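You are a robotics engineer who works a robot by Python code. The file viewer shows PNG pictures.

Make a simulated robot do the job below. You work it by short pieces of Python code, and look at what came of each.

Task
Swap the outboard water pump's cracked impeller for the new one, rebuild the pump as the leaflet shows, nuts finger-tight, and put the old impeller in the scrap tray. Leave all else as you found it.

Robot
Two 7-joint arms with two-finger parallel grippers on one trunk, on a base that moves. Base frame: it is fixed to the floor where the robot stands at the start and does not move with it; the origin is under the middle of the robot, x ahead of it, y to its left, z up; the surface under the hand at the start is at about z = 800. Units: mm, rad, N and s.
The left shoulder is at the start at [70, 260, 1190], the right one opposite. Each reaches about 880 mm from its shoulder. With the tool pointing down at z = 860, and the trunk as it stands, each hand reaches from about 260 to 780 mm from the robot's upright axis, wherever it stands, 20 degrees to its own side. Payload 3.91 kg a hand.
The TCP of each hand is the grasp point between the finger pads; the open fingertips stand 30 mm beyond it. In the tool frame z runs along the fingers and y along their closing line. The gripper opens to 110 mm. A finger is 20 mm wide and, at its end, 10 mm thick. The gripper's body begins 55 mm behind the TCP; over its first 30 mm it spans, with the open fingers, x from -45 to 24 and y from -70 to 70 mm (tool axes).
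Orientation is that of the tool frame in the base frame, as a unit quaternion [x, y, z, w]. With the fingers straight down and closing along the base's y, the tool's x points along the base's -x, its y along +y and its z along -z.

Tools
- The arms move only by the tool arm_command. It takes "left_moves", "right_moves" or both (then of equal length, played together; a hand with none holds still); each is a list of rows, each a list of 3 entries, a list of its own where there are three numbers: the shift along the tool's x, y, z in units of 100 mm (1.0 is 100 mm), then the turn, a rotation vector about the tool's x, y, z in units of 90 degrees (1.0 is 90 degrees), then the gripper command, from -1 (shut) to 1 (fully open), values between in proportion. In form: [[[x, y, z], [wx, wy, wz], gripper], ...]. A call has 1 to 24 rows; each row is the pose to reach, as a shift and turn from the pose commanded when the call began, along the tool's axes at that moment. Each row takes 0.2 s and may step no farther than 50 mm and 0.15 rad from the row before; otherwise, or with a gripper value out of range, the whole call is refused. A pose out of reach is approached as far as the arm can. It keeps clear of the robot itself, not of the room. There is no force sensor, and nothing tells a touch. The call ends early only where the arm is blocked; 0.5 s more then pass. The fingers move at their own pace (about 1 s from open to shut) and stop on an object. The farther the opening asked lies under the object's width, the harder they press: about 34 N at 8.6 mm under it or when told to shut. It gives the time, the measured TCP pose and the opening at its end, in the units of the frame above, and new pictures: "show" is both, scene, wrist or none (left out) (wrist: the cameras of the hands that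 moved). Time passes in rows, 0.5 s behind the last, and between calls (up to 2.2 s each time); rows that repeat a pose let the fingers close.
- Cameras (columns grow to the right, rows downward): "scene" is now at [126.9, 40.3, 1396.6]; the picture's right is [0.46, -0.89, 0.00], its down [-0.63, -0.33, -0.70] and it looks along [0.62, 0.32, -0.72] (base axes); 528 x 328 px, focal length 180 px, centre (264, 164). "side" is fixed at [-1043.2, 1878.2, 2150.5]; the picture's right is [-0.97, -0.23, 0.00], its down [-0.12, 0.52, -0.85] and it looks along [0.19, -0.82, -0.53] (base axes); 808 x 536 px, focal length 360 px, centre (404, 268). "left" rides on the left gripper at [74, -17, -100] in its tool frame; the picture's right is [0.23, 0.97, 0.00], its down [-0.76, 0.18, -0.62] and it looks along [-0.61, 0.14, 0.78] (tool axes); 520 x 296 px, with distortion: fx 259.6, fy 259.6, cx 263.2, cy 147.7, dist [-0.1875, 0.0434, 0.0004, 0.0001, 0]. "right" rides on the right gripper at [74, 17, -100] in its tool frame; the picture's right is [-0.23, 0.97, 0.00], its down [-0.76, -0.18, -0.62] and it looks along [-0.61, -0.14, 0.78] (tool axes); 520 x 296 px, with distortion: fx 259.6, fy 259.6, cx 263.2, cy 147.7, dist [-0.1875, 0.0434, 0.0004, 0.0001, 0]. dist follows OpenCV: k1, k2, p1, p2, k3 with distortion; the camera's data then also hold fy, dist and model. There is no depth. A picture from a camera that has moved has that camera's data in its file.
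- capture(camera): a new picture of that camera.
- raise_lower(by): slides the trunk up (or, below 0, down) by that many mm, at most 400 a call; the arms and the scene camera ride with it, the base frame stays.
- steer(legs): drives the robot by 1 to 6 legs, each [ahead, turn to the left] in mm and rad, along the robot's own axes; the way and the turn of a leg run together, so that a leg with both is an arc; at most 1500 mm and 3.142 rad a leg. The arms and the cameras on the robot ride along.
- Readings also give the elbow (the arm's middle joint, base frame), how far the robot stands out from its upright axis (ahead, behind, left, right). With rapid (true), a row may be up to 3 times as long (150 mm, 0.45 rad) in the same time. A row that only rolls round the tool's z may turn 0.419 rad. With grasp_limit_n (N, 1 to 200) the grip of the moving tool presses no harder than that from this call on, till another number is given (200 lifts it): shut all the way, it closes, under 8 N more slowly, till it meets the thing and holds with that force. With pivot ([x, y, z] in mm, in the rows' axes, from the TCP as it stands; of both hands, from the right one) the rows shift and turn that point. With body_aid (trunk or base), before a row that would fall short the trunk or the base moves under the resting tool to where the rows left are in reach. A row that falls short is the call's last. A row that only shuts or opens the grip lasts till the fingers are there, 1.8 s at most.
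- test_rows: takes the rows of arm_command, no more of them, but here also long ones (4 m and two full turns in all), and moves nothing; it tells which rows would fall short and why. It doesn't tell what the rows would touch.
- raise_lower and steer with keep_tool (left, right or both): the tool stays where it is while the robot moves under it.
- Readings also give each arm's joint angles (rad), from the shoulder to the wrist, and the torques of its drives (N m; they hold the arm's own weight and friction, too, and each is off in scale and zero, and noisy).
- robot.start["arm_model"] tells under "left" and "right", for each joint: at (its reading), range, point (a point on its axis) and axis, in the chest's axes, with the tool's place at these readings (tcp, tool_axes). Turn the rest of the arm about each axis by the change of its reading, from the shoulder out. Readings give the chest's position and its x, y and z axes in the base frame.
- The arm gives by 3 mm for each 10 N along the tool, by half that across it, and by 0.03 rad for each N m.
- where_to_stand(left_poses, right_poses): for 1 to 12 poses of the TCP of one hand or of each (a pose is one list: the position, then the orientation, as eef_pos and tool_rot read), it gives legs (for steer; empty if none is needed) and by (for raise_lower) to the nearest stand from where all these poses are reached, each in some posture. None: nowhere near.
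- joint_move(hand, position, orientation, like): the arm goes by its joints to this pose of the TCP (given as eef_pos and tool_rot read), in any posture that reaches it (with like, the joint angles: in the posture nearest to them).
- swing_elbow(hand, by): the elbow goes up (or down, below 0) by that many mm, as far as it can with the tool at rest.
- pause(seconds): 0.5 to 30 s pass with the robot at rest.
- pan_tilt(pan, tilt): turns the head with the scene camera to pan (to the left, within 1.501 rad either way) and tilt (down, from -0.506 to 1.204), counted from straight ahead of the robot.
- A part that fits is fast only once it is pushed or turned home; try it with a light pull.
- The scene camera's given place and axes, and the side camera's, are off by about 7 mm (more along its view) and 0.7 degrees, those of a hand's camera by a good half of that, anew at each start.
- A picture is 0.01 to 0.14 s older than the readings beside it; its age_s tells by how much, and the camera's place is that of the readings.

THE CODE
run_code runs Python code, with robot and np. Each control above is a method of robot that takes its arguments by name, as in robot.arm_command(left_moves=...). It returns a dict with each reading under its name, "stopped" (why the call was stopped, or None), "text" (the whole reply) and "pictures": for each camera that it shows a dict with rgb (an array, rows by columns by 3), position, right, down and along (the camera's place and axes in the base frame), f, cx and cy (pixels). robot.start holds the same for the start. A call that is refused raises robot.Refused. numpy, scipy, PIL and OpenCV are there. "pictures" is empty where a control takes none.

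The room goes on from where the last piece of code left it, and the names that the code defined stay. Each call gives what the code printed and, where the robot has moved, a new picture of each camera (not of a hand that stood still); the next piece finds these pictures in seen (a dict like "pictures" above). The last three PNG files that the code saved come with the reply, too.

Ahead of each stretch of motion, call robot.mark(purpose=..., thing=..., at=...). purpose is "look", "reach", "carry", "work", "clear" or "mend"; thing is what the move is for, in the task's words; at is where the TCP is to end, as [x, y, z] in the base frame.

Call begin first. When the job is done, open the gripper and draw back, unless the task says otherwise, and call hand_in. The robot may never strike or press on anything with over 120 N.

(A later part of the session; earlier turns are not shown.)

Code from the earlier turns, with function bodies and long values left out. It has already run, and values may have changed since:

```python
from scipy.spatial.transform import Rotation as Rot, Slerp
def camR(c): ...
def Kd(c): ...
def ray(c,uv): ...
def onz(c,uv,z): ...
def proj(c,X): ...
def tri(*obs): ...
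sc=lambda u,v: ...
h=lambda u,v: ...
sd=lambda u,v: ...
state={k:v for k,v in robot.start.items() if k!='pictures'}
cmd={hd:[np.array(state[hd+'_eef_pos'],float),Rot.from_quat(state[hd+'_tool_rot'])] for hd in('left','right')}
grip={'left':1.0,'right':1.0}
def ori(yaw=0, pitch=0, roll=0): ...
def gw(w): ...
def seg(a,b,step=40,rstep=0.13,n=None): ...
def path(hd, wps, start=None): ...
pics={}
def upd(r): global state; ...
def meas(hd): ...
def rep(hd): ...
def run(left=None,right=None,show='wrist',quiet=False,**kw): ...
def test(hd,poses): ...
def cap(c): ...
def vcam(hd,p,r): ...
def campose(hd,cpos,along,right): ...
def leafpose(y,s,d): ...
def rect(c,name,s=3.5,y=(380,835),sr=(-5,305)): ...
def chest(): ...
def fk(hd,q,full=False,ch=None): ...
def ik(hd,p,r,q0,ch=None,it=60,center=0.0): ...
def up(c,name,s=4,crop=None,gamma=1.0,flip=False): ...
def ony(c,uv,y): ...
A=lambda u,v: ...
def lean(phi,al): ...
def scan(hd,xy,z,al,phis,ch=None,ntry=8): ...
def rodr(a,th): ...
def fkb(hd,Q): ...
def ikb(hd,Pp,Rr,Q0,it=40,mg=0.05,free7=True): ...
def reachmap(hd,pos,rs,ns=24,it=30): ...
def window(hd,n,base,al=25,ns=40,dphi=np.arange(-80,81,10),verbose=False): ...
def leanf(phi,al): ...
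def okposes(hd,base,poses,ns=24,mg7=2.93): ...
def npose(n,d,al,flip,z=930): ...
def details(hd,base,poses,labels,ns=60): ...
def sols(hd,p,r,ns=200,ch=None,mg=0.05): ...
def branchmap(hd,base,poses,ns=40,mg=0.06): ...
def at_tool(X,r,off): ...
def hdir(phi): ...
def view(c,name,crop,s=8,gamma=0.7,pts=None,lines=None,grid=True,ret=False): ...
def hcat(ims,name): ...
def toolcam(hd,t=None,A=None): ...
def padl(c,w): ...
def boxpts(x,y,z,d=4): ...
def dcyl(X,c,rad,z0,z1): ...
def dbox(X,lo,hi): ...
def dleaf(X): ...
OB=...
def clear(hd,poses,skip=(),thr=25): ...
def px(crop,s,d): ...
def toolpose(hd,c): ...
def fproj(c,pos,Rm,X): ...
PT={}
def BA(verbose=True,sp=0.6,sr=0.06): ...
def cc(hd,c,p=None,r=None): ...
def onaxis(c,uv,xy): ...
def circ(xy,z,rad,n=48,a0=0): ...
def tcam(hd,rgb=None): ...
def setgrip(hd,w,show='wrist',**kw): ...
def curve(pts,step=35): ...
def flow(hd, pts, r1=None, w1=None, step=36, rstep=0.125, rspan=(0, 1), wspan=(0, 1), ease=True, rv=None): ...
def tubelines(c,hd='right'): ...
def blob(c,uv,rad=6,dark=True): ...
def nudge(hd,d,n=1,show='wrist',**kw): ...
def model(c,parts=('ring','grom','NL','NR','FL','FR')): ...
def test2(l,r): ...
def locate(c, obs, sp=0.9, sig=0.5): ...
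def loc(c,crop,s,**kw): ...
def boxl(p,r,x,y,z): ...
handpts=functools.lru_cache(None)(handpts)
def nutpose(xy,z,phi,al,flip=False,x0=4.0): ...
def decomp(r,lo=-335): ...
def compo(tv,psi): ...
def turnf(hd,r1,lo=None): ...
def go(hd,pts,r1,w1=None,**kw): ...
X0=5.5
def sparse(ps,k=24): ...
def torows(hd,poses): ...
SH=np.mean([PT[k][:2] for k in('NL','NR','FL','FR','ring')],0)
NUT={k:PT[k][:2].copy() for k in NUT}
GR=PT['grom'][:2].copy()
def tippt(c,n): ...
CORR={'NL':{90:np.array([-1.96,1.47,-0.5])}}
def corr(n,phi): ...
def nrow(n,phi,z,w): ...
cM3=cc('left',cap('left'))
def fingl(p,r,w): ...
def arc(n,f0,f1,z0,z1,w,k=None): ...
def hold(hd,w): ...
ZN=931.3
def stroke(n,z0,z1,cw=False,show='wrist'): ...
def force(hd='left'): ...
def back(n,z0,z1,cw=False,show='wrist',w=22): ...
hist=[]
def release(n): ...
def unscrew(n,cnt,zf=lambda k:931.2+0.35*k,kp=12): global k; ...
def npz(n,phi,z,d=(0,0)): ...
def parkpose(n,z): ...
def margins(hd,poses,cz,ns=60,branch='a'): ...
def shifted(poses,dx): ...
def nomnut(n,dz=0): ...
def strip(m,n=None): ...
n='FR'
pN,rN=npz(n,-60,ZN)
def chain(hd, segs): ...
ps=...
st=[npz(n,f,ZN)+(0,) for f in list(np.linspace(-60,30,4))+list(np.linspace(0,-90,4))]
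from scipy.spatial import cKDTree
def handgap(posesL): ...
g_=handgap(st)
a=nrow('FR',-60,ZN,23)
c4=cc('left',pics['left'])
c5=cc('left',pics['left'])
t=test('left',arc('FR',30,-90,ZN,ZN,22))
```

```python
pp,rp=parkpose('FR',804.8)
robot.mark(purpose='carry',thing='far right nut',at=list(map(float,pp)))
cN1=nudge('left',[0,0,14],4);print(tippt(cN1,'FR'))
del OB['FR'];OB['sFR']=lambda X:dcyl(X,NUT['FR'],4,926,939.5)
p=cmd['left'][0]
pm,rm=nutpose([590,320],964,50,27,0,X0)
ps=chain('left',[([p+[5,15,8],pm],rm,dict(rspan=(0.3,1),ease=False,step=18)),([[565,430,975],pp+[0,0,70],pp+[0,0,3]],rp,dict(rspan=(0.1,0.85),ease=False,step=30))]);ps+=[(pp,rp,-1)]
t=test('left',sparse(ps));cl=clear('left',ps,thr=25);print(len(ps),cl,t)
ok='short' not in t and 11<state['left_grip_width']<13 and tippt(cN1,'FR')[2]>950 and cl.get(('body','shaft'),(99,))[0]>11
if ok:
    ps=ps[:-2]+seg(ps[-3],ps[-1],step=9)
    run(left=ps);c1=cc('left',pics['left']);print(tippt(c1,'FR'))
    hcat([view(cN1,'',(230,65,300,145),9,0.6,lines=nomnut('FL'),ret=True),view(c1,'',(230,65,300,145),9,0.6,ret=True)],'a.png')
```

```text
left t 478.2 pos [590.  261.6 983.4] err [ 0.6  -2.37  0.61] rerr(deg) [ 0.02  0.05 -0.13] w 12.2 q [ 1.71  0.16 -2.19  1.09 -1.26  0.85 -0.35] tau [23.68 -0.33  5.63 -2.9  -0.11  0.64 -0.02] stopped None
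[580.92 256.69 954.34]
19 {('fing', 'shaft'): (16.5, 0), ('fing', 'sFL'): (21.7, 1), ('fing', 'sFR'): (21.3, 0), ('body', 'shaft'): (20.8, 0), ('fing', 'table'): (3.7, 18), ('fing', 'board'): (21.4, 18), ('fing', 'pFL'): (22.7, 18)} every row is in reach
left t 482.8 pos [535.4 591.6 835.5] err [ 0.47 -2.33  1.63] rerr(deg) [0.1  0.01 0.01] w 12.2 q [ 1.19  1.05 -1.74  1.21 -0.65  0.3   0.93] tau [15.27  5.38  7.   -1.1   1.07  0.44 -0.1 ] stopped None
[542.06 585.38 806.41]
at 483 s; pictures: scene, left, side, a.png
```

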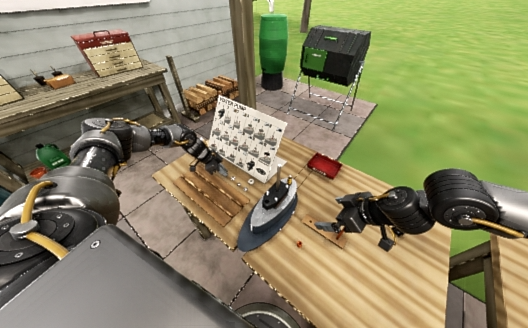

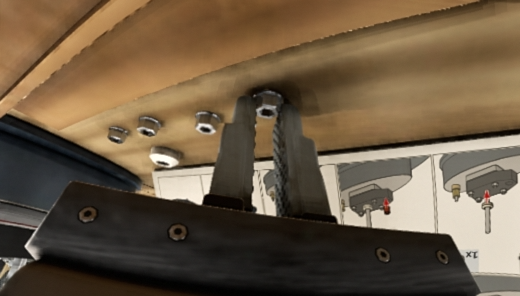

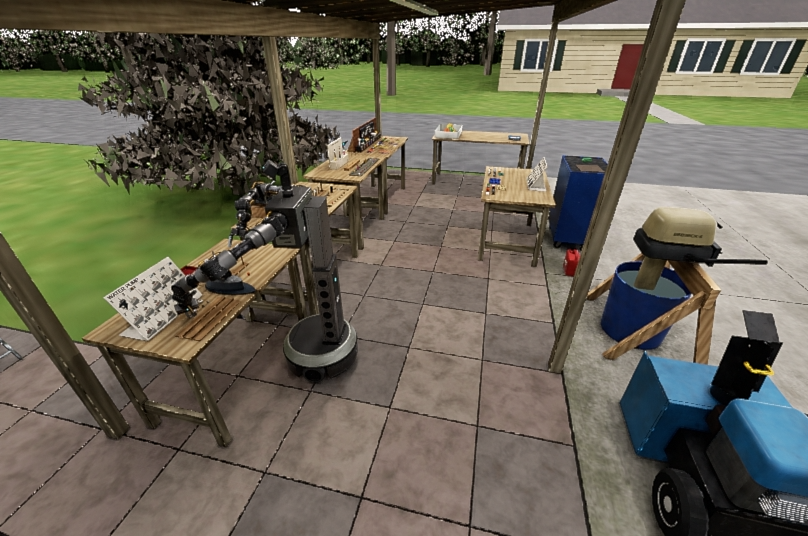

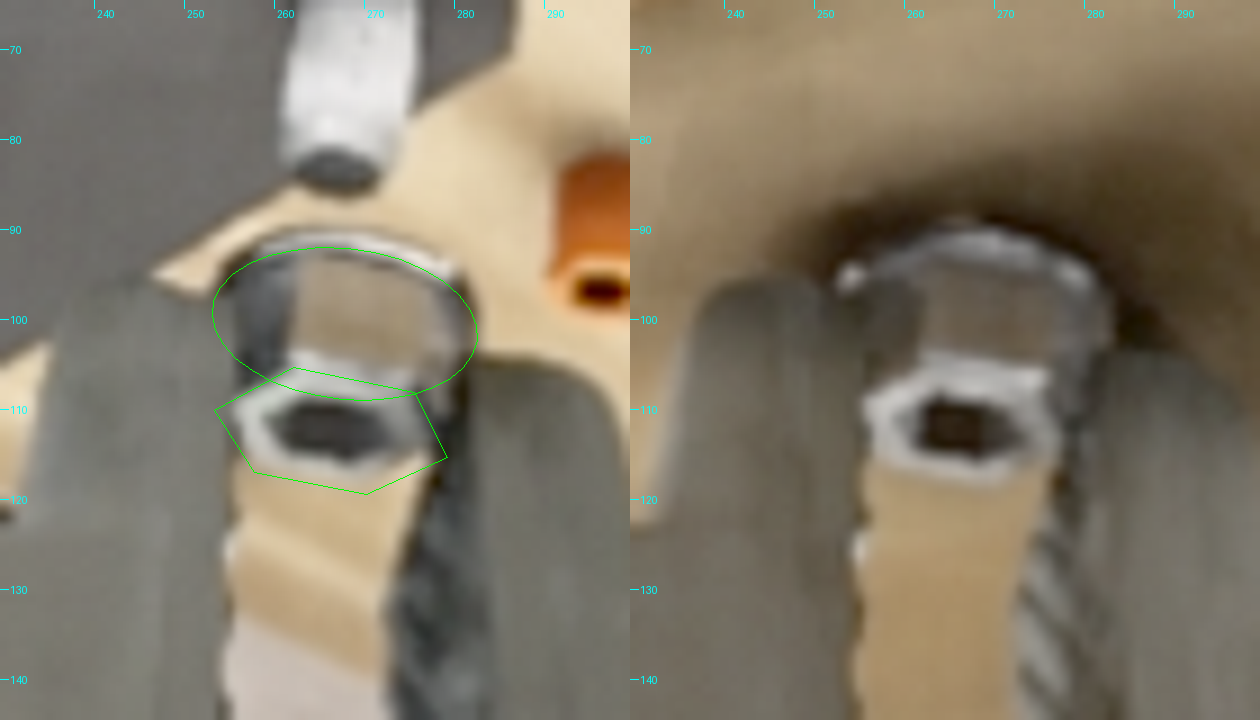

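```python
c2=release('FR')
cM3b=locate(cM3,[(PT['ntr'],(341.7,83.3)),(PT['ntl'],(333.0,121.3)),(np.r_[NUT['NR'],939.4],(279.6,49.2)),(np.r_[NUT['FL'],939.4],(132.3,98.0))])
print([onz(cM3b,u,926.1) for u in[(293.2,40.5),(240,30),(200,21.8),(200,124),(160,117.5),(126,77)]])
for fl,al in((1,42),(1,46),(0,42)):
    rH=(leanf if fl else lean)(180,al);pHs=at_tool([536,279,917],rH,[0,0,16])
    q=[(pHs+[0,0,z],rH,gw(57)) for z in(0,60,120,180)]
    print(fl,al,{k_:v for k_,v in clear('left',q,thr=30,skip=('hous',)).items()},margins('left',q,1277)[0],(rH.apply([[-10,0,30],[10,0,30]])+pHs))
```

```text
left t 483.3 pos [535.6 591.8 835. ] err [ 0.67 -2.13  1.13] rerr(deg) [0.1  0.01 0.01] w 23.4 q [ 1.19  1.05 -1.74  1.21 -0.65  0.3   0.93] tau [15.75  5.3   6.99 -0.76  1.    0.56 -0.05] stopped None
locate [-0.15 -0.5   0.41] res [ 0.2  0.5 -0.3  0.2  0.3  0.4 -0.3 -1.1]
[array([502.27, 250.27, 926.1 ]), array([533.01, 251.36, 926.1 ]), array([555.81, 251.3 , 926.1 ]), array([545.36, 308.15, 926.1 ]), array([569.11, 308.71, 926.1 ]), array([592.61, 289.06, 926.1 ])]
1 42 {('fing', 'shaft'): (22.5, 2), ('fing', 'unit'): (23.9, 0), ('fing', 'sNL'): (4.3, 0), ('fing', 'sNR'): (4.9, 0), ('fing', 'sFL'): (29.6, 0), ('fing', 'sFR'): (28.8, 0), ('cam', 'shaft'): (1.0, 0)} [0.29 0.18 0.1  0.06] [[537.94 279.   899.9 ]
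 [552.8  279.   913.29]]
1 46 {('fing', 'shaft'): (22.5, 2), ('fing', 'unit'): (24.1, 0), ('fing', 'sNL'): (4.3, 0), ('fing', 'sNR'): (4.9, 0), ('fing', 'sFL'): (28.9, 0), ('fing', 'sFR'): (28.1, 0), ('cam', 'shaft'): (9.4, 0)} [0.28 0.16 0.07 0.02] [[539.12 279.   900.08]
 [553.02 279.   914.47]]
0 42 {('fing', 'shaft'): (22.5, 2), ('fing', 'unit'): (23.9, 0), ('fing', 'sNL'): (4.3, 0), ('fing', 'sNR'): (4.9, 0), ('fing', 'sFL'): (29.6, 0), ('fing', 'sFR'): (28.8, 0), ('body', 'shaft'): (18.0, 0)} [ 0.24 -0.09  0.05  0.04] [[552.8  279.   913.29]
 [537.94 279.   899.9 ]]
at 483 s; pictures: scene, left, side
```

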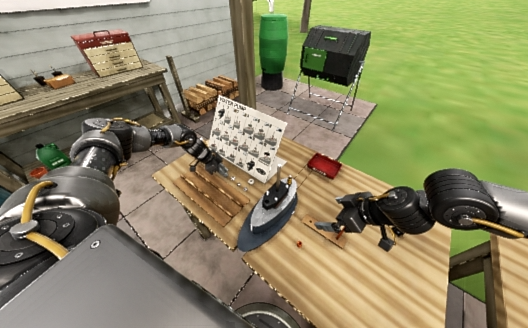

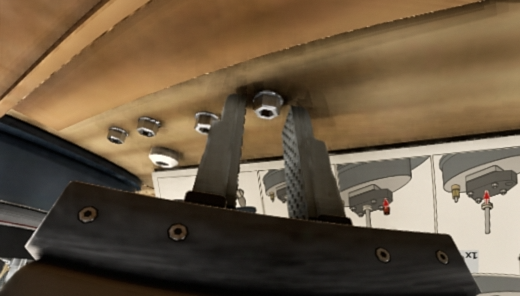

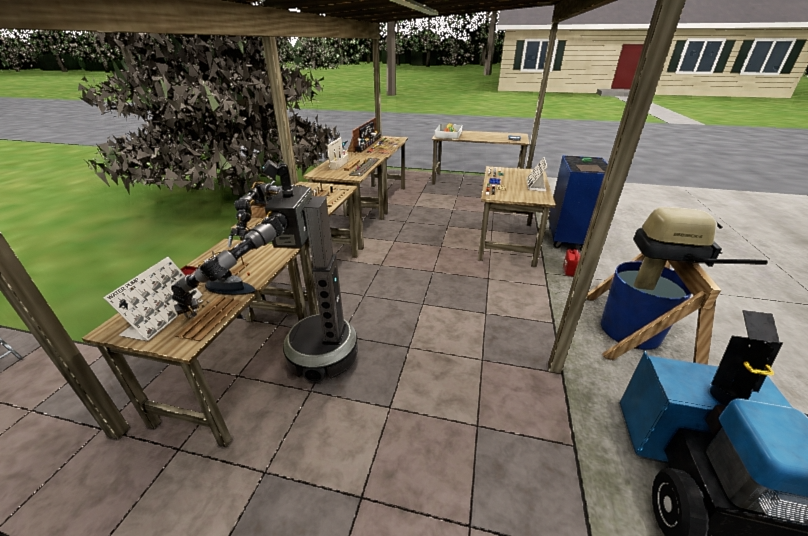

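```python
HANG=-0.35  # the pump's axis, degrees from base x
rH=leanf(180+HANG,41);offH=np.array([0,0,16.]);pHs=at_tool([531,279.05,917],rH,offH)
HPARK=np.array([432,475,817.6])   # where the shaft hole's foot goes
pHp=pHs+HPARK-np.r_[SH,896]
p=cmd['left'][0]
ps=go('left',[p+[-5,0,70],[470,400,985],pHs+[-14,0,48],pHs+[-4,0,30]],rH,76,rspan=(0.1,0.85),wspan=(0.2,0.7))
q=[(pHs+[0,0,z],rH,0) for z in(0,60,120,150,178)]+[(pHs+[0,80,180],rH,0),(pHp+[0,0,100],rH,0),(pHp,rH,0)]
print(len(ps),clear('left',ps+[(pHs,rH,gw(76))],thr=25),test('left',sparse(ps,15)+q))
print(margins('left',q,1277))
```

```text
23 {('fing', 'table'): (21.0, 0), ('fing', 'board'): (21.7, 0), ('fing', 'pFR'): (11.4, 0), ('fing', 'sNL'): (13.9, 23), ('fing', 'shaft'): (16.7, 20), ('fing', 'hous'): (6.9, 23), ('fing', 'sNR'): (10.8, 20), ('fing', 'unit'): (23.9, 23), ('body', 'hous'): (22.1, 23), ('cam', 'shaft'): (1.8, 23)} every row is in reach
(array([0.28, 0.16, 0.09, 0.06, 0.05, 0.09, 0.16, 0.38]), array([[ 1.34,  0.63, -1.81,  2.23, -1.16, -1.08, -0.32],
       [ 1.87,  0.38, -2.38,  2.35, -0.88, -0.96,  0.02],
       [ 2.1 ,  0.33, -2.44,  2.43, -0.83, -0.82,  0.11],
       [ 2.23,  0.29, -2.5 ,  2.45, -0.73, -0.74,  0.11],
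       [ 2.32,  0.31, -2.48,  2.46, -0.73, -0.66,  0.11],
       [ 2.31,  0.7 , -2.47,  2.42, -0.74, -0.58, -0.3 ],
       [ 1.69,  1.48, -2.38,  2.35, -0.22, -0.7 , -1.47],
       [ 1.1 ,  1.31, -2.16,  2.13,  0.25, -0.67, -1.74]]))
at 483 s; pictures: scene, side
```

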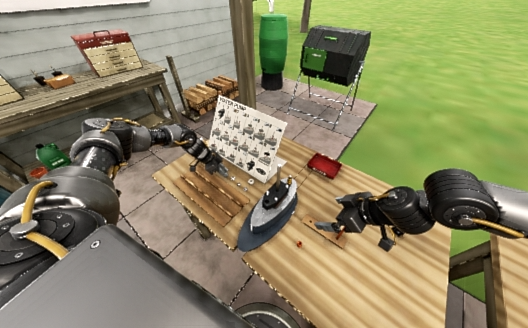

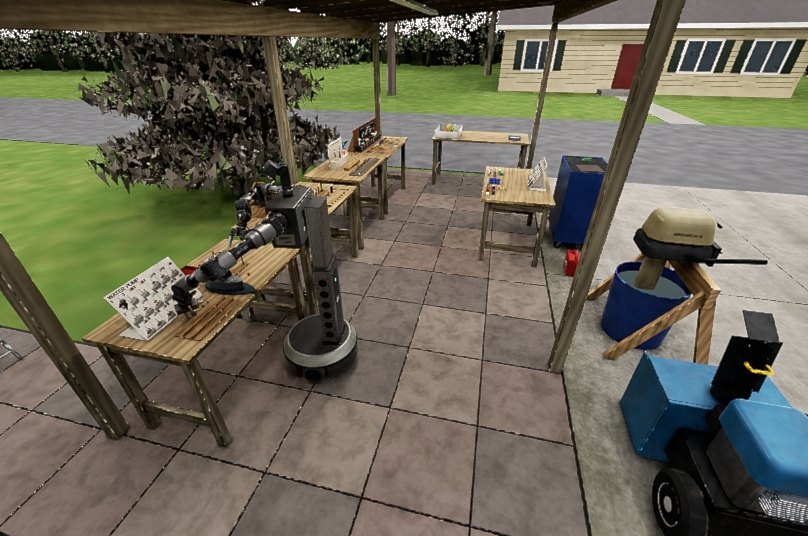

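```python
def rotabout(p,r,c,deg):
    Z=Rot.from_euler('z',deg,degrees=True);c=np.r_[c[:2],0];return Z.apply(p-c)+c,Z*r
def hpark(xy,deg,z=817.6):
    p,r=rotabout(pHs,rH,SH,deg);return p+np.r_[xy,z]-np.r_[SH,896],r
for xy,dg in(((436,450),0),((436,450),25),((436,470),40),((436,520),40),((436,520),55)):
    a=hpark(xy,dg);Q,pts=sols('left',a[0],a[1],300);m=(Q[:,1]<1.57)&(Q[:,2]<-1.3)
    Q=Q[m];o=np.argsort(Q[:,2]);print(xy,dg,[Q[i] for i in o[[0,len(o)//2,-1]]],clear('left',[a+(gw(76),)],thr=25))
```

```text
(436, 450) 0 [array([ 1.33,  1.18, -2.52,  2.16,  0.43, -0.75, -1.72]), array([ 1.22,  1.23, -2.35,  2.17,  0.35, -0.75, -1.74]), array([ 0.42,  1.29, -1.31,  2.17,  0.04, -0.74, -1.81])] {('fing', 'table'): (22.5, 0), ('fing', 'board'): (15.5, 0)}
(436, 450) 25 [array([ 1.27,  0.99, -2.52,  2.23,  0.61, -1.25, -1.45]), array([ 1.08,  1.07, -2.24,  2.23,  0.53, -1.24, -1.55]), array([ 0.41,  1.13, -1.36,  2.23,  0.35, -1.23, -1.78])] {('fing', 'table'): (22.5, 0), ('fing', 'board'): (6.6, 0), ('body', 'unit'): (4.6, 0)}
(436, 470) 40 [array([ 1.43,  0.52, -2.52,  2.17, -1.42, -1.21,  0.97]), array([ 1.43,  0.52, -2.52,  2.17, -1.42, -1.21,  0.97]), array([ 0.43,  1.06, -1.32,  2.2 ,  0.32, -1.44, -1.6 ])] {('fing', 'table'): (22.5, 0), ('fing', 'board'): (5.5, 0), ('body', 'unit'): (5.4, 0)}
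(436, 520) 40 [array([ 1.51,  0.92, -2.52,  2.14, -0.54, -1.22, -0.17]), array([ 1.17,  1.11, -2.02,  2.14, -0.57, -1.24, -0.47]), array([ 0.64,  1.17, -1.34,  2.14, -0.55, -1.26, -0.79])] {('fing', 'table'): (22.5, 0), ('fing', 'board'): (5.5, 0)}
(436, 520) 55 [array([ 1.49,  0.58, -2.52,  2.07, -1.33, -1.04,  0.98]), array([ 1.45,  0.63, -2.43,  2.07, -1.39, -1.05,  0.96]), array([ 0.51,  0.99, -1.47,  2.09,  1.05, -1.58, -2.05])] {('fing', 'table'): (22.5, 0), ('fing', 'board'): (5.5, 0)}
at 483 s; pictures: none, as the robot has not moved
```

```python
HPARK=np.array([436,452,817.6]);pHp=pHs+HPARK-np.r_[SH,896]
robot.mark(purpose='reach',thing='pump housing',at=list(map(float,pHs)))
run(left=ps);c3=cc('left',pics['left']);print(c3['tp']-pHs)
HOUT=np.array([[467.6,267.6],[502.5,250.4],[587,249.8],[592.4,255],[592.8,302.6],[587.5,307.6],[502.8,308.2],[467.6,291.1],[467.6,267.6]])
def hlines(c,d=np.zeros(3)):
    l=[np.c_[HOUT,np.full(len(HOUT),926.1)],circ(GR,926.1,8.8),circ(SH,926.1,6.5)]+[circ(NUT[m_],939.4,3) for m_ in NUT]
    return [proj(c,x+d) for x in l]
view(c3,'a.png',(170,0,370,200),7,lines=hlines(c3))
```

```text
left t 488.6 pos [515.7 276.9 958.2] err [-0.8  -2.21 -0.88] rerr(deg) [-0.09 -0.11 -0.05] w 75.9 q [ 1.58  0.53 -2.05  2.31 -1.16 -1.02 -0.05] tau [16.75 -0.07  6.44  1.23  0.29 -0.39 -0.08] stopped None
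[-5.12 -2.08 29.67]
at 489 s; pictures: scene, left, side, a.png
```

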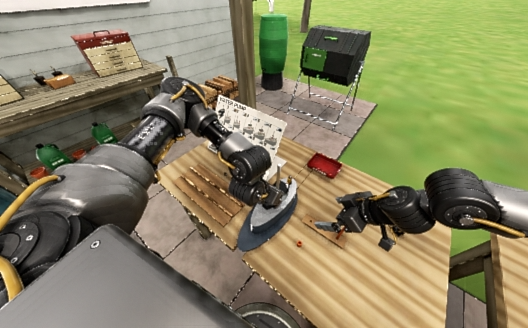

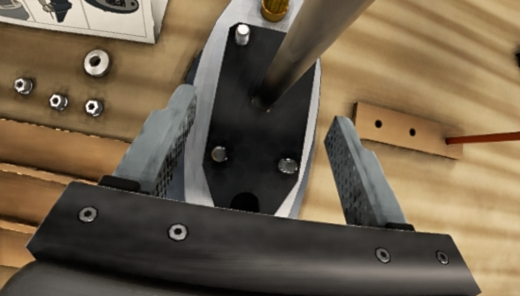

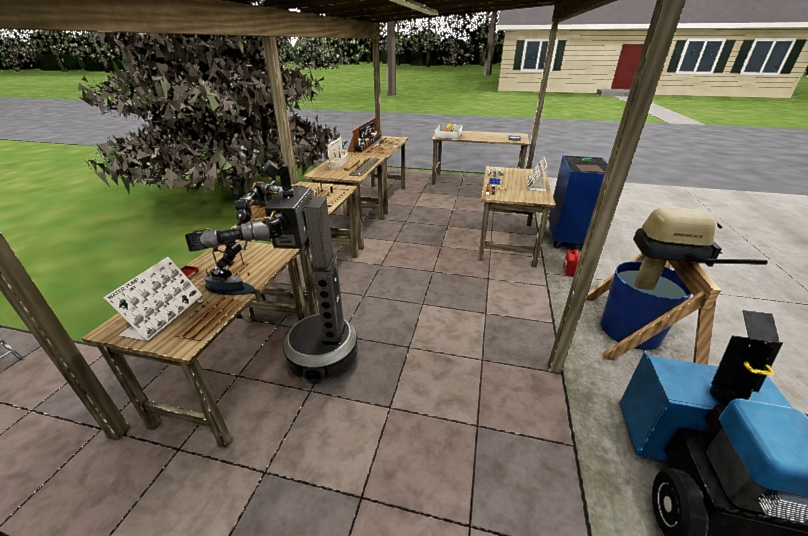

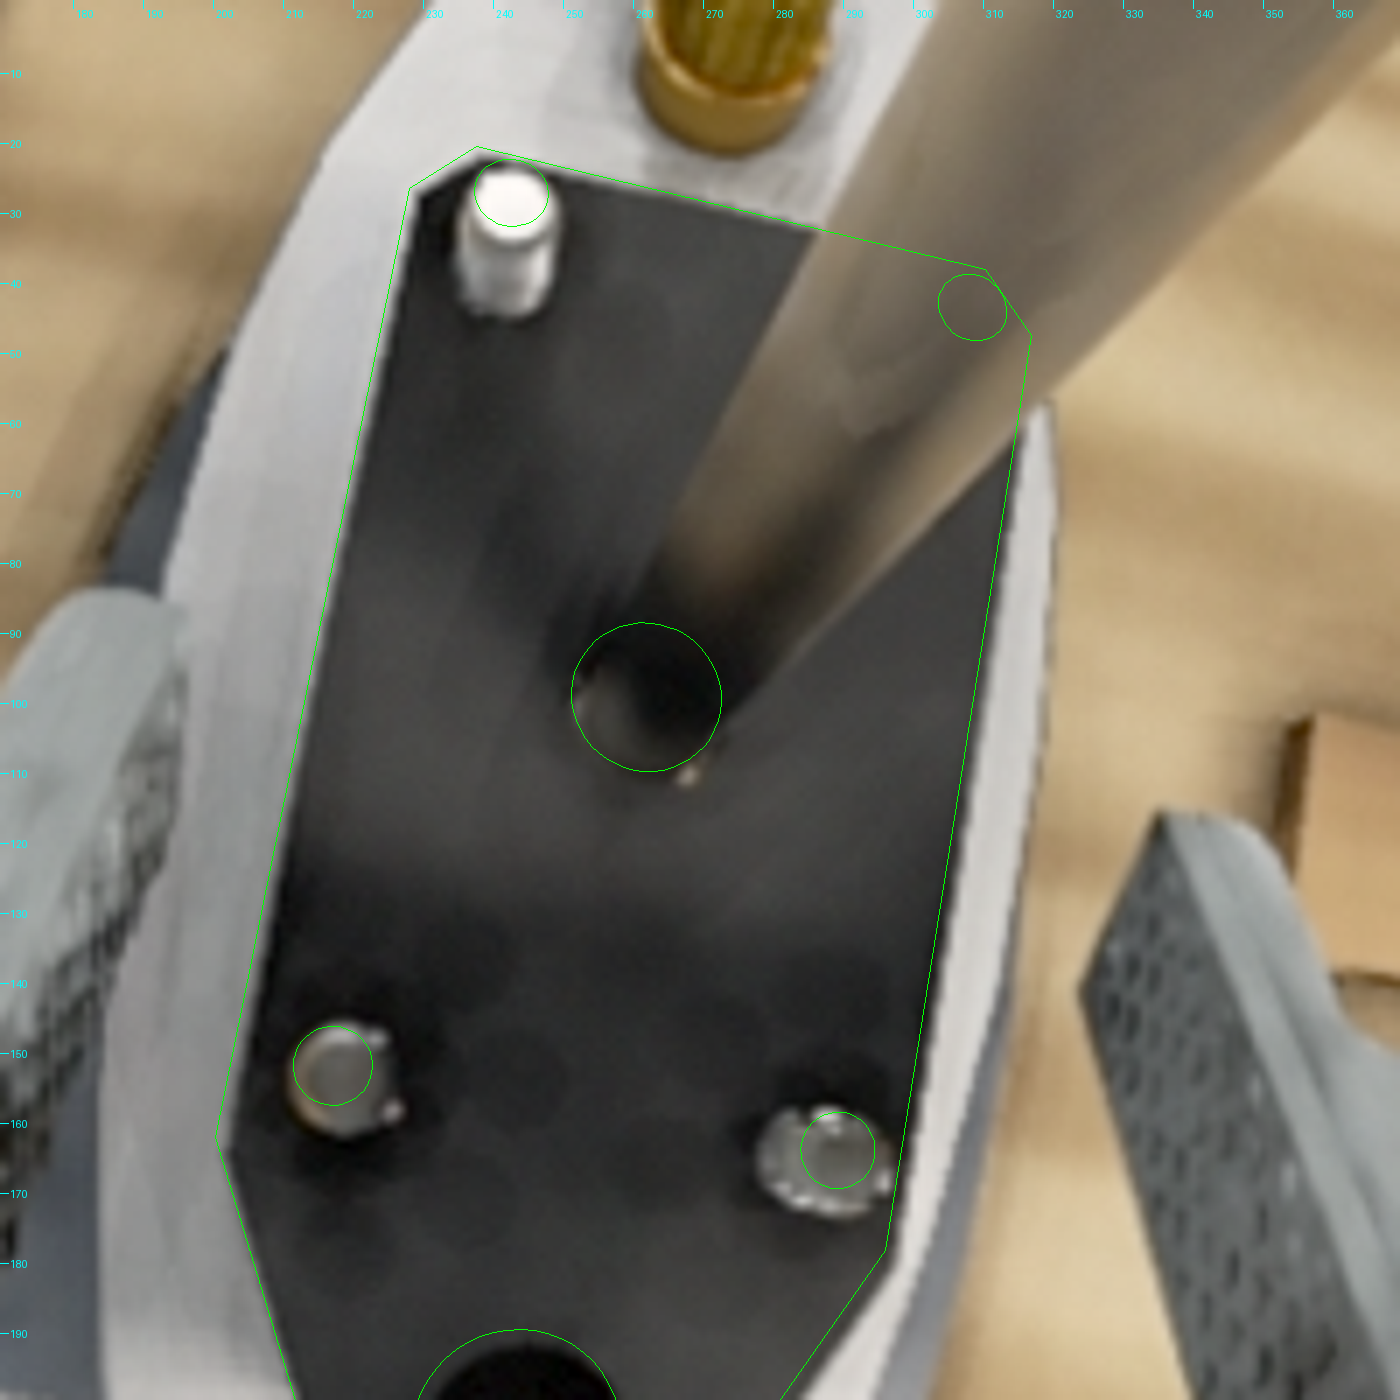

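```python
ST=lambda m_:np.r_[NUT[m_],939.4]
o=px((170,0),7,dict(FL=(511,203),NL=(341,1075),NR=(836,1160)))
c3=locate(c3,[(ST(m_),u) for m_,u in o.items()]);d=pHs-c3['tp'];print(d)
d[:2]=[4,0]+0.75*(d[:2]-[4,0])
cH0=nudge('left',d,4);print(cH0['tp']-pHs)
robot.mark(purpose='work',thing='pump housing',at=list(map(float,pHs+[0,0,178])))
setgrip('left',0);cH1=cc('left',cap('left'));HOUS_SEAT=(cmd['left'][0].copy(),rH,cH1);cO=cc('right',cap('right'))
print(cH1['tp']-pHs)
cH2=nudge('left',[0,0,12],4);cO2=cc('right',cap('right'))
hcat([view(cH1,'',(190,0,340,200),5,ret=True),view(cH2,'',(190,0,340,200),5,ret=True)],'a.png')
hcat([view(cO,'',(240,70,370,170),6.5,ret=True),view(cO2,'',(240,70,370,170),6.5,ret=True)],'b.png')
```

```text
locate [0.64 0.32 0.59] res [ 0.3  0.1 -0.7 -0.   0.4 -0.2]
[  4.49   1.76 -30.26]
left t 489.8 pos [521.6 279.6 928.5] err [ 0.73 -0.84 -0.31] rerr(deg) [ 0.04 -0.11  0.24] w 75.9 q [ 1.49  0.58 -2.04  2.23 -0.98 -1.07 -0.3 ] tau [16.93  0.03  7.1   1.63  0.61 -0.36 -0.12] stopped None
[ 0.71 -0.06 -1.32]
left t 490.9 pos [521.4 279.4 928.4] err [ 0.53 -1.04 -0.41] rerr(deg) [-0.07 -0.11  0.2 ] w 58.1 q [ 1.48  0.58 -2.03  2.23 -0.98 -1.07 -0.3 ] tau [17.33 -0.87  6.16  1.65  0.34 -0.34 -0.01] stopped None
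[ 0.49 -0.22 -1.41]
left t 492.0 pos [521.1 279.5 939.8] err [ 0.23 -0.94 -1.01] rerr(deg) [-0.07 -0.11  0.2 ] w 58.1 q [ 1.52  0.56 -2.04  2.25 -1.05 -1.05 -0.21] tau [17.15 -1.08  6.68  1.94  0.38 -0.4  -0.03] stopped None
at 492 s; pictures: scene, left, side, a.png, b.png
```

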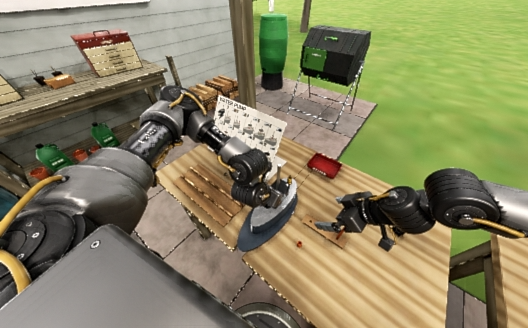

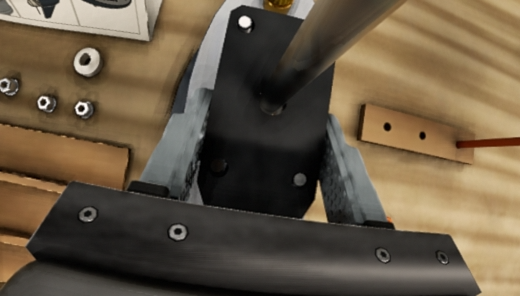

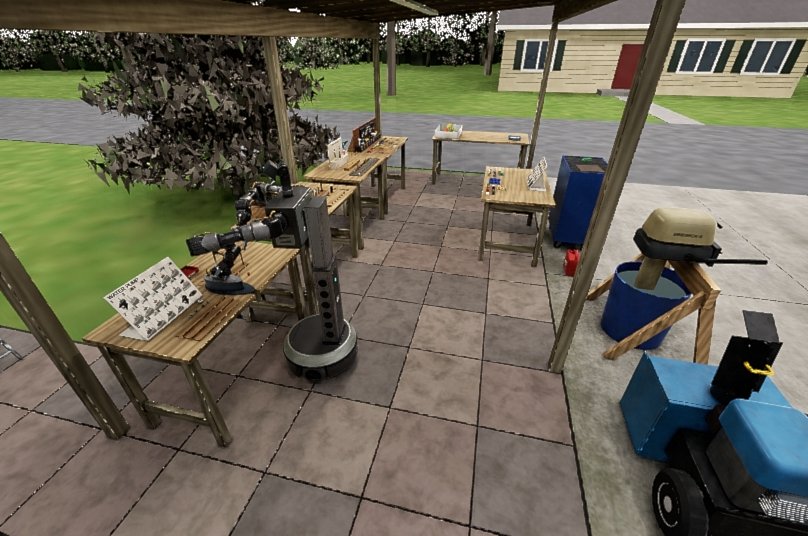

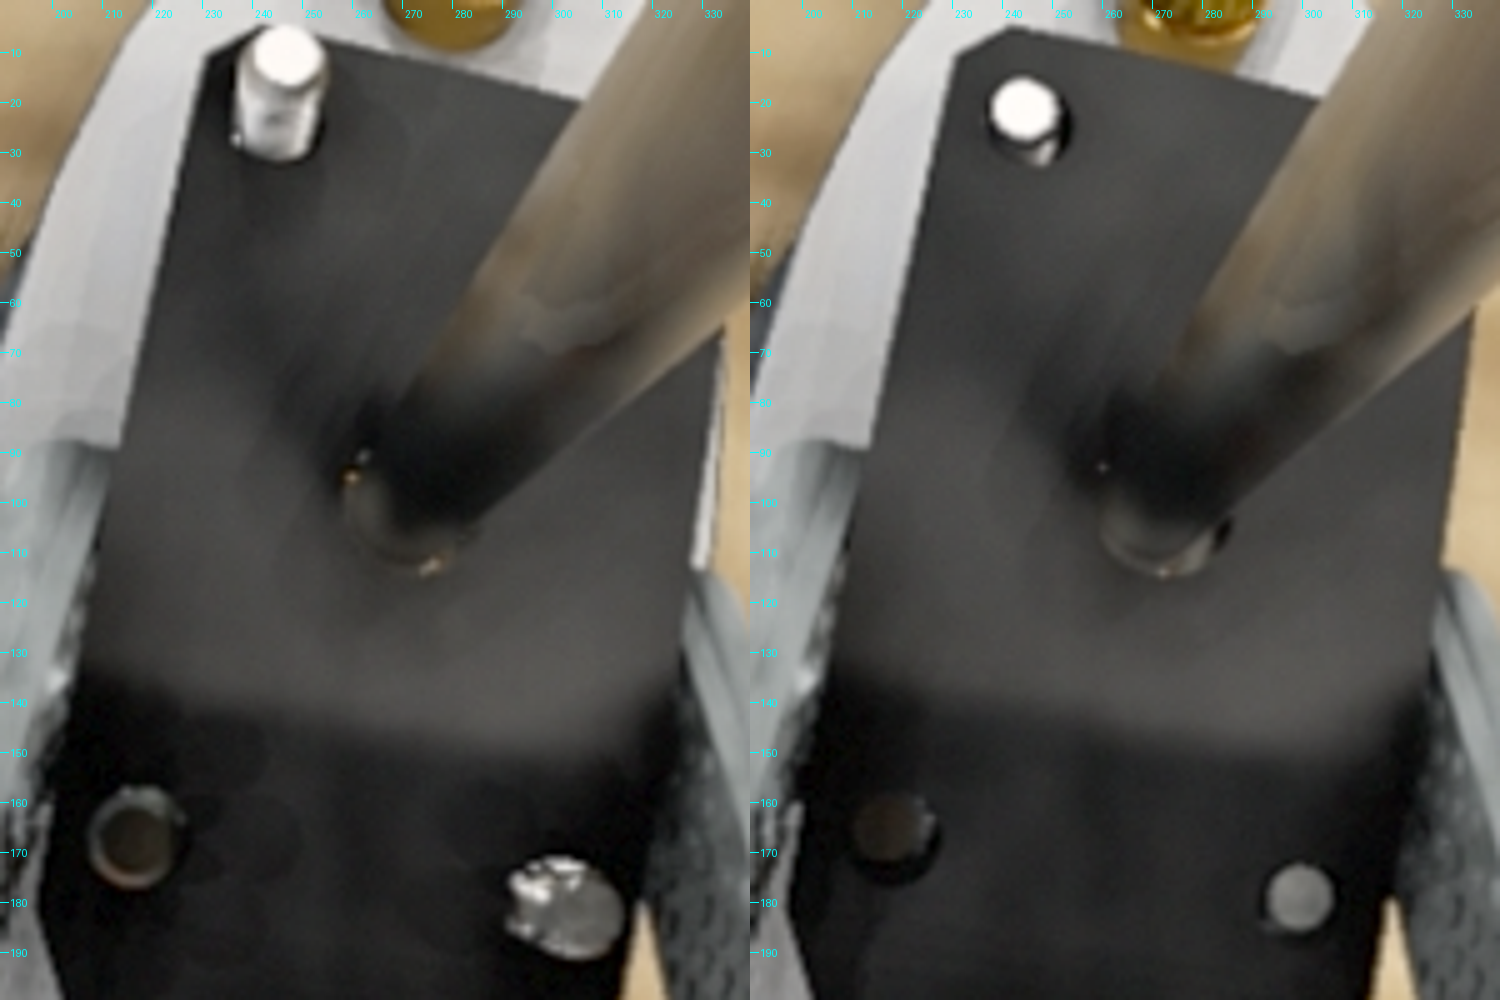

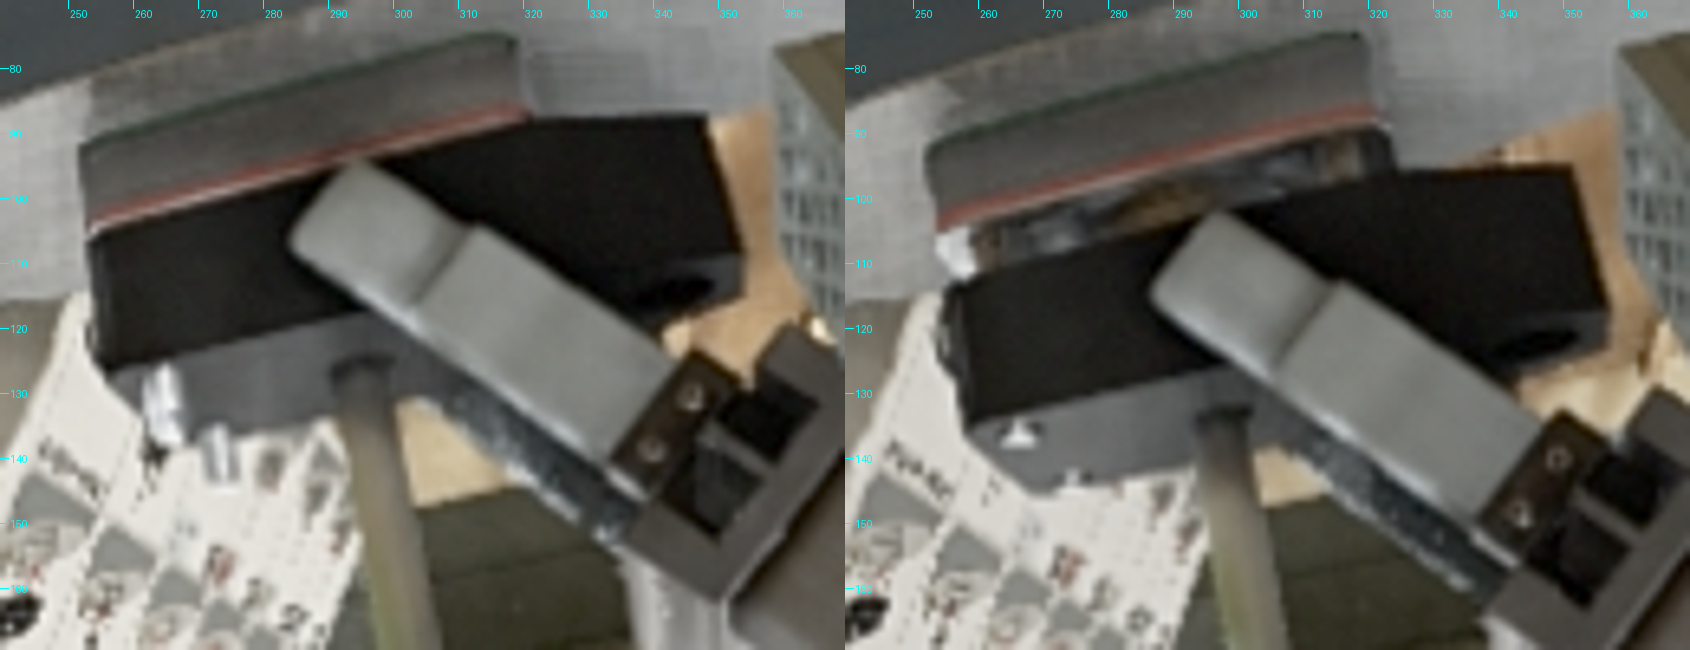

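```python
print(HOUS_SEAT[0], HPARK, pHs, pHp)
for k,v in OB.items(): print(k, v if not hasattr(v,'shape') else (v.shape, v.min(0).round(0), v.max(0).round(0)))
cL=cc('left',cap('left')); cR=cc('right',cap('right')); cS=cap('scene')
print(cL.keys())
view(cL,'a.png',(0,0,520,296),s=2,grid=False)
view(cR,'b.png',(200,30,400,180),s=5,grid=False)
view(cS,'c.png',(0,0,528,328),s=2,grid=False)
```

```text
[520.87 280.44 928.81] [436.  452.  817.6] [520.5  279.11 929.08] [410.53 452.11 850.68]
shaft <function <lambda> at 0x7fcbc16367a0>
tube <function <lambda> at 0x7fcbc1666d40>
leaf <function dleaf at 0x7fcbc2d522a0>
table <function <lambda> at 0x7fcbc1636160>
hous <function <lambda> at 0x7fcbc2d523e0>
shift <function <lambda> at 0x7fcbc2d52520>
unit <function <lambda> at 0x7fcbc2d525c0>
gromP <function <lambda> at 0x7fcbc1666160>
board <function <lambda> at 0x7fcbc2d51e40>
ringP <function <lambda> at 0x7fcbc16c5a80>
sNL <function <lambda> at 0x7fcbc1666ca0>
pNL <function release.<locals>.<lambda> at 0x7fcbc1636fc0>
sNR <function <lambda> at 0x7fcbc1667380>
pNR <function release.<locals>.<lambda> at 0x7fcbc16c6e80>
sFL <function <lambda> at 0x7fcbc16672e0>
pFL <function release.<locals>.<lambda> at 0x7fcbc1637ce0>
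sFR <function <lambda> at 0x7fcbc16c4360>
pFR <function release.<locals>.<lambda> at 0x7fcbc16c4900>
dict_keys(['position', 'right', 'down', 'along', 'f', 'cx', 'cy', 'fy', 'dist', 'model', 'age_s', 'rgb', 'tp', 'tr', 'hd', 'raw'])
at 492 s; pictures: a.png, b.png, c.png
```

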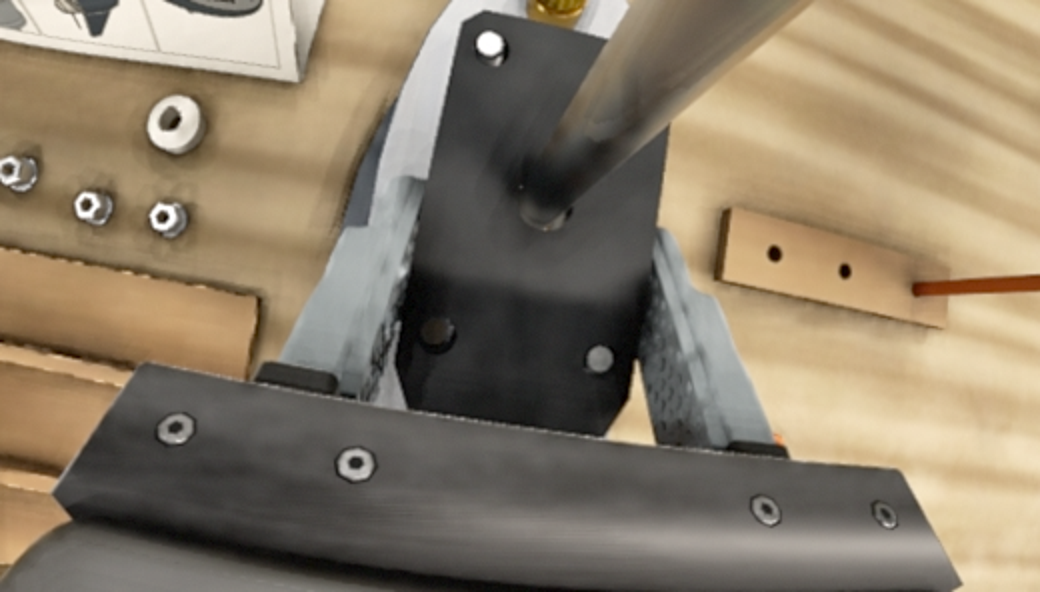

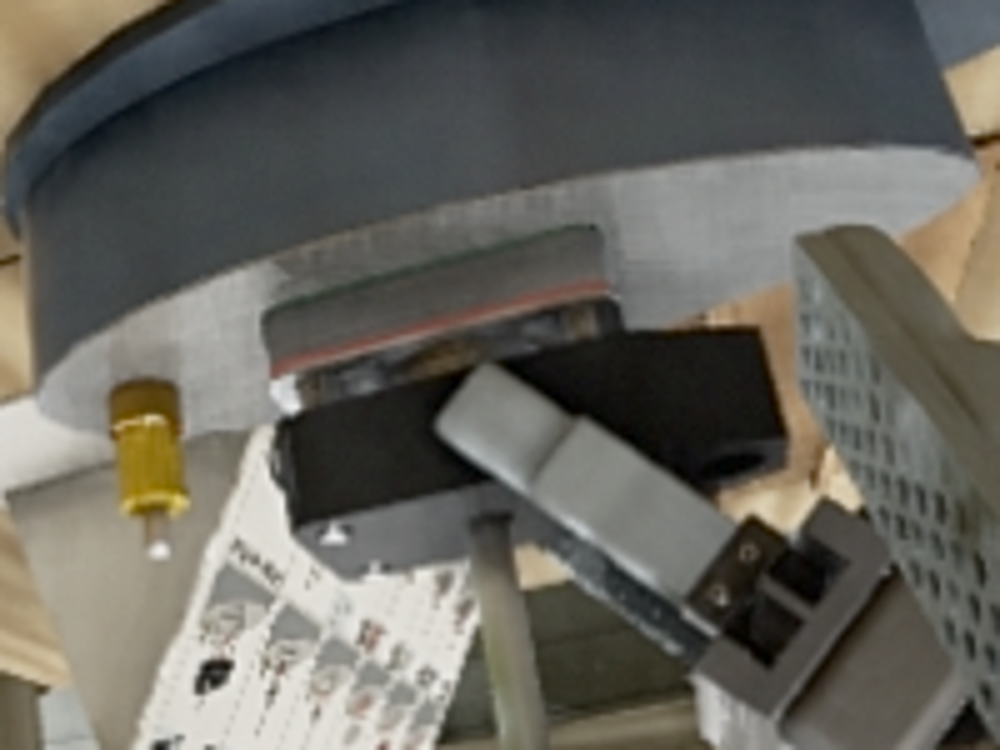

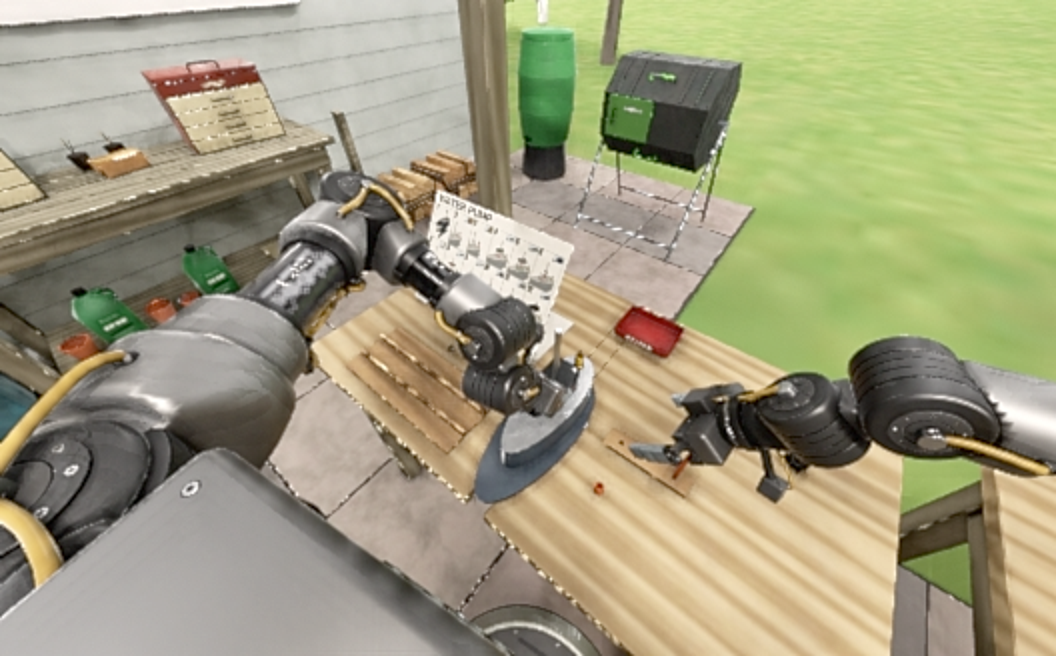

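```python
robot.mark(purpose='carry',thing='pump housing',at=[float(v) for v in HOUS_SEAT[0]+HPARK-np.r_[SH,896]])
cH3=nudge('left',[0,0,36],n=5)
cR=cc('right',cap('right'))
view(cH3,'a.png',(130,0,390,230),s=4,grid=False)
view(cR,'b.png',(230,50,380,170),s=7,gamma=0.6,grid=False)
```

```text
left t 493.5 pos [521.5 278.5 976.2] err [ 0.63 -1.94 -0.61] rerr(deg) [-0.07 -0.11  0.2 ] w 58.1 q [ 1.64  0.52 -2.05  2.33 -1.19 -0.97 -0.01] tau [17.6  -0.47  7.22  0.47  0.31 -0.73 -0.11] stopped None
at 493 s; pictures: scene, left, side, a.png, b.png
```

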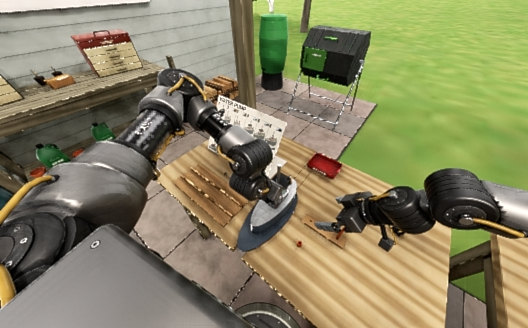

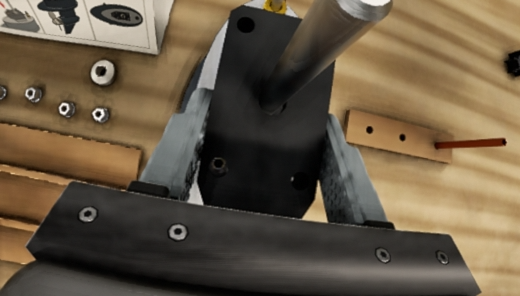

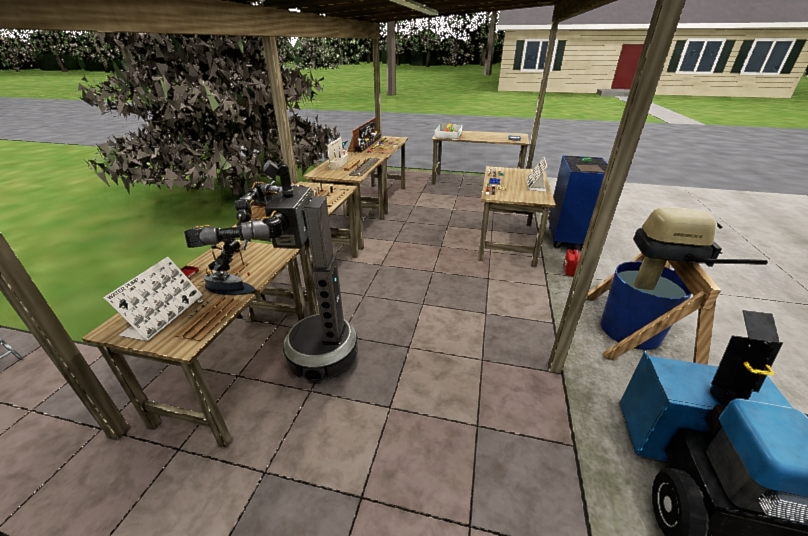

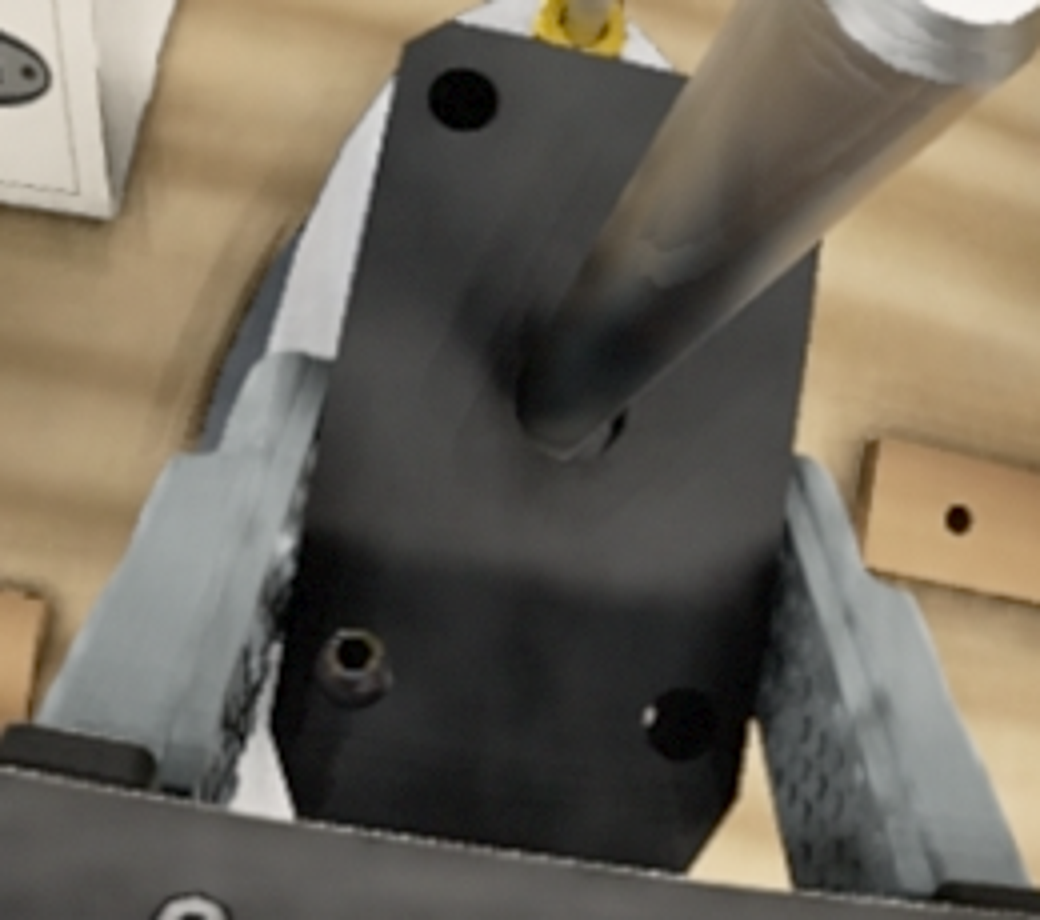

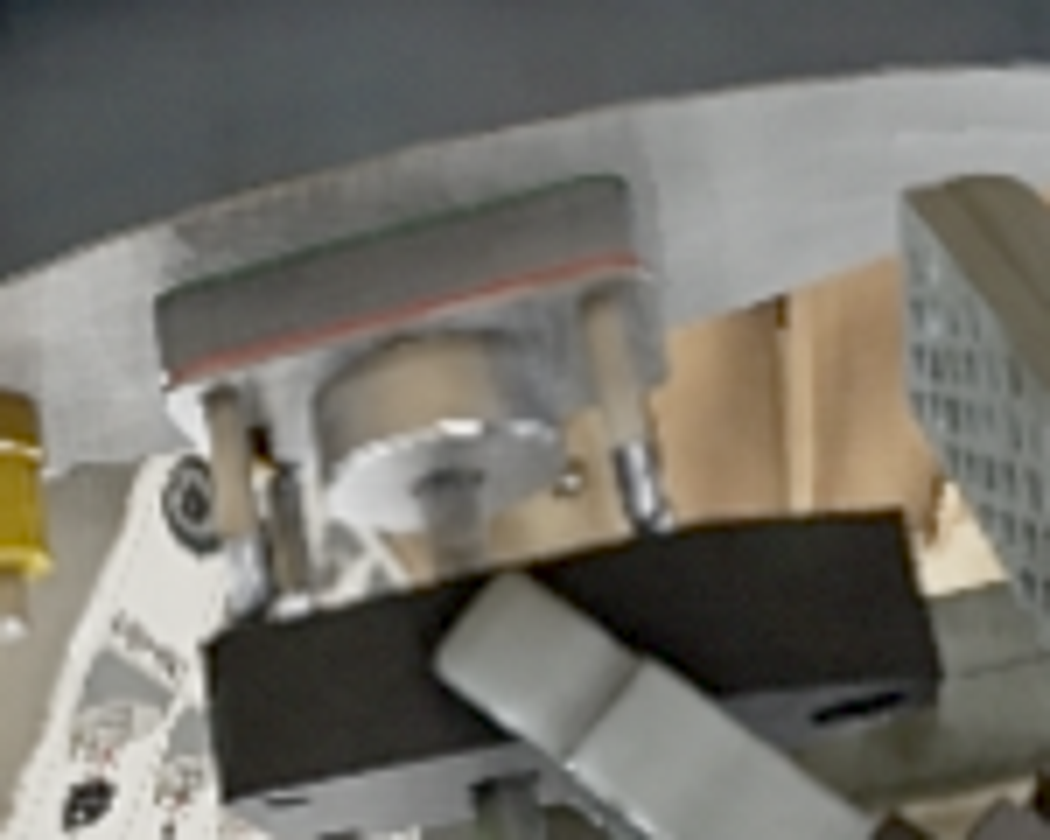

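```python
HOUS_48=(cmd['left'][0].copy(),cH3)
pp=flow('left',[HOUS_SEAT[0]+[0,0.5,142]],step=30)
run(left=pp)
cH4=cc('left',pics['left']); HOUS_142=(cmd['left'][0].copy(),cH4)
cR=cc('right',cap('right'))
view(cH4,'a.png',(130,0,390,230),s=4,grid=False)
view(cR,'b.png',(235,60,345,150),s=10,gamma=0.8)
```

```text
left t 494.7 pos [ 521.2  279.  1069.7] err [ 0.33 -1.94 -1.11] rerr(deg) [-0.07 -0.11  0.2 ] w 58.1 q [ 1.97  0.48 -2.06  2.46 -1.23 -0.71  0.18] tau [17.69 -2.33  6.1  -0.68 -0.24 -0.4  -0.06] stopped None
at 495 s; pictures: scene, left, side, a.png, b.png
```

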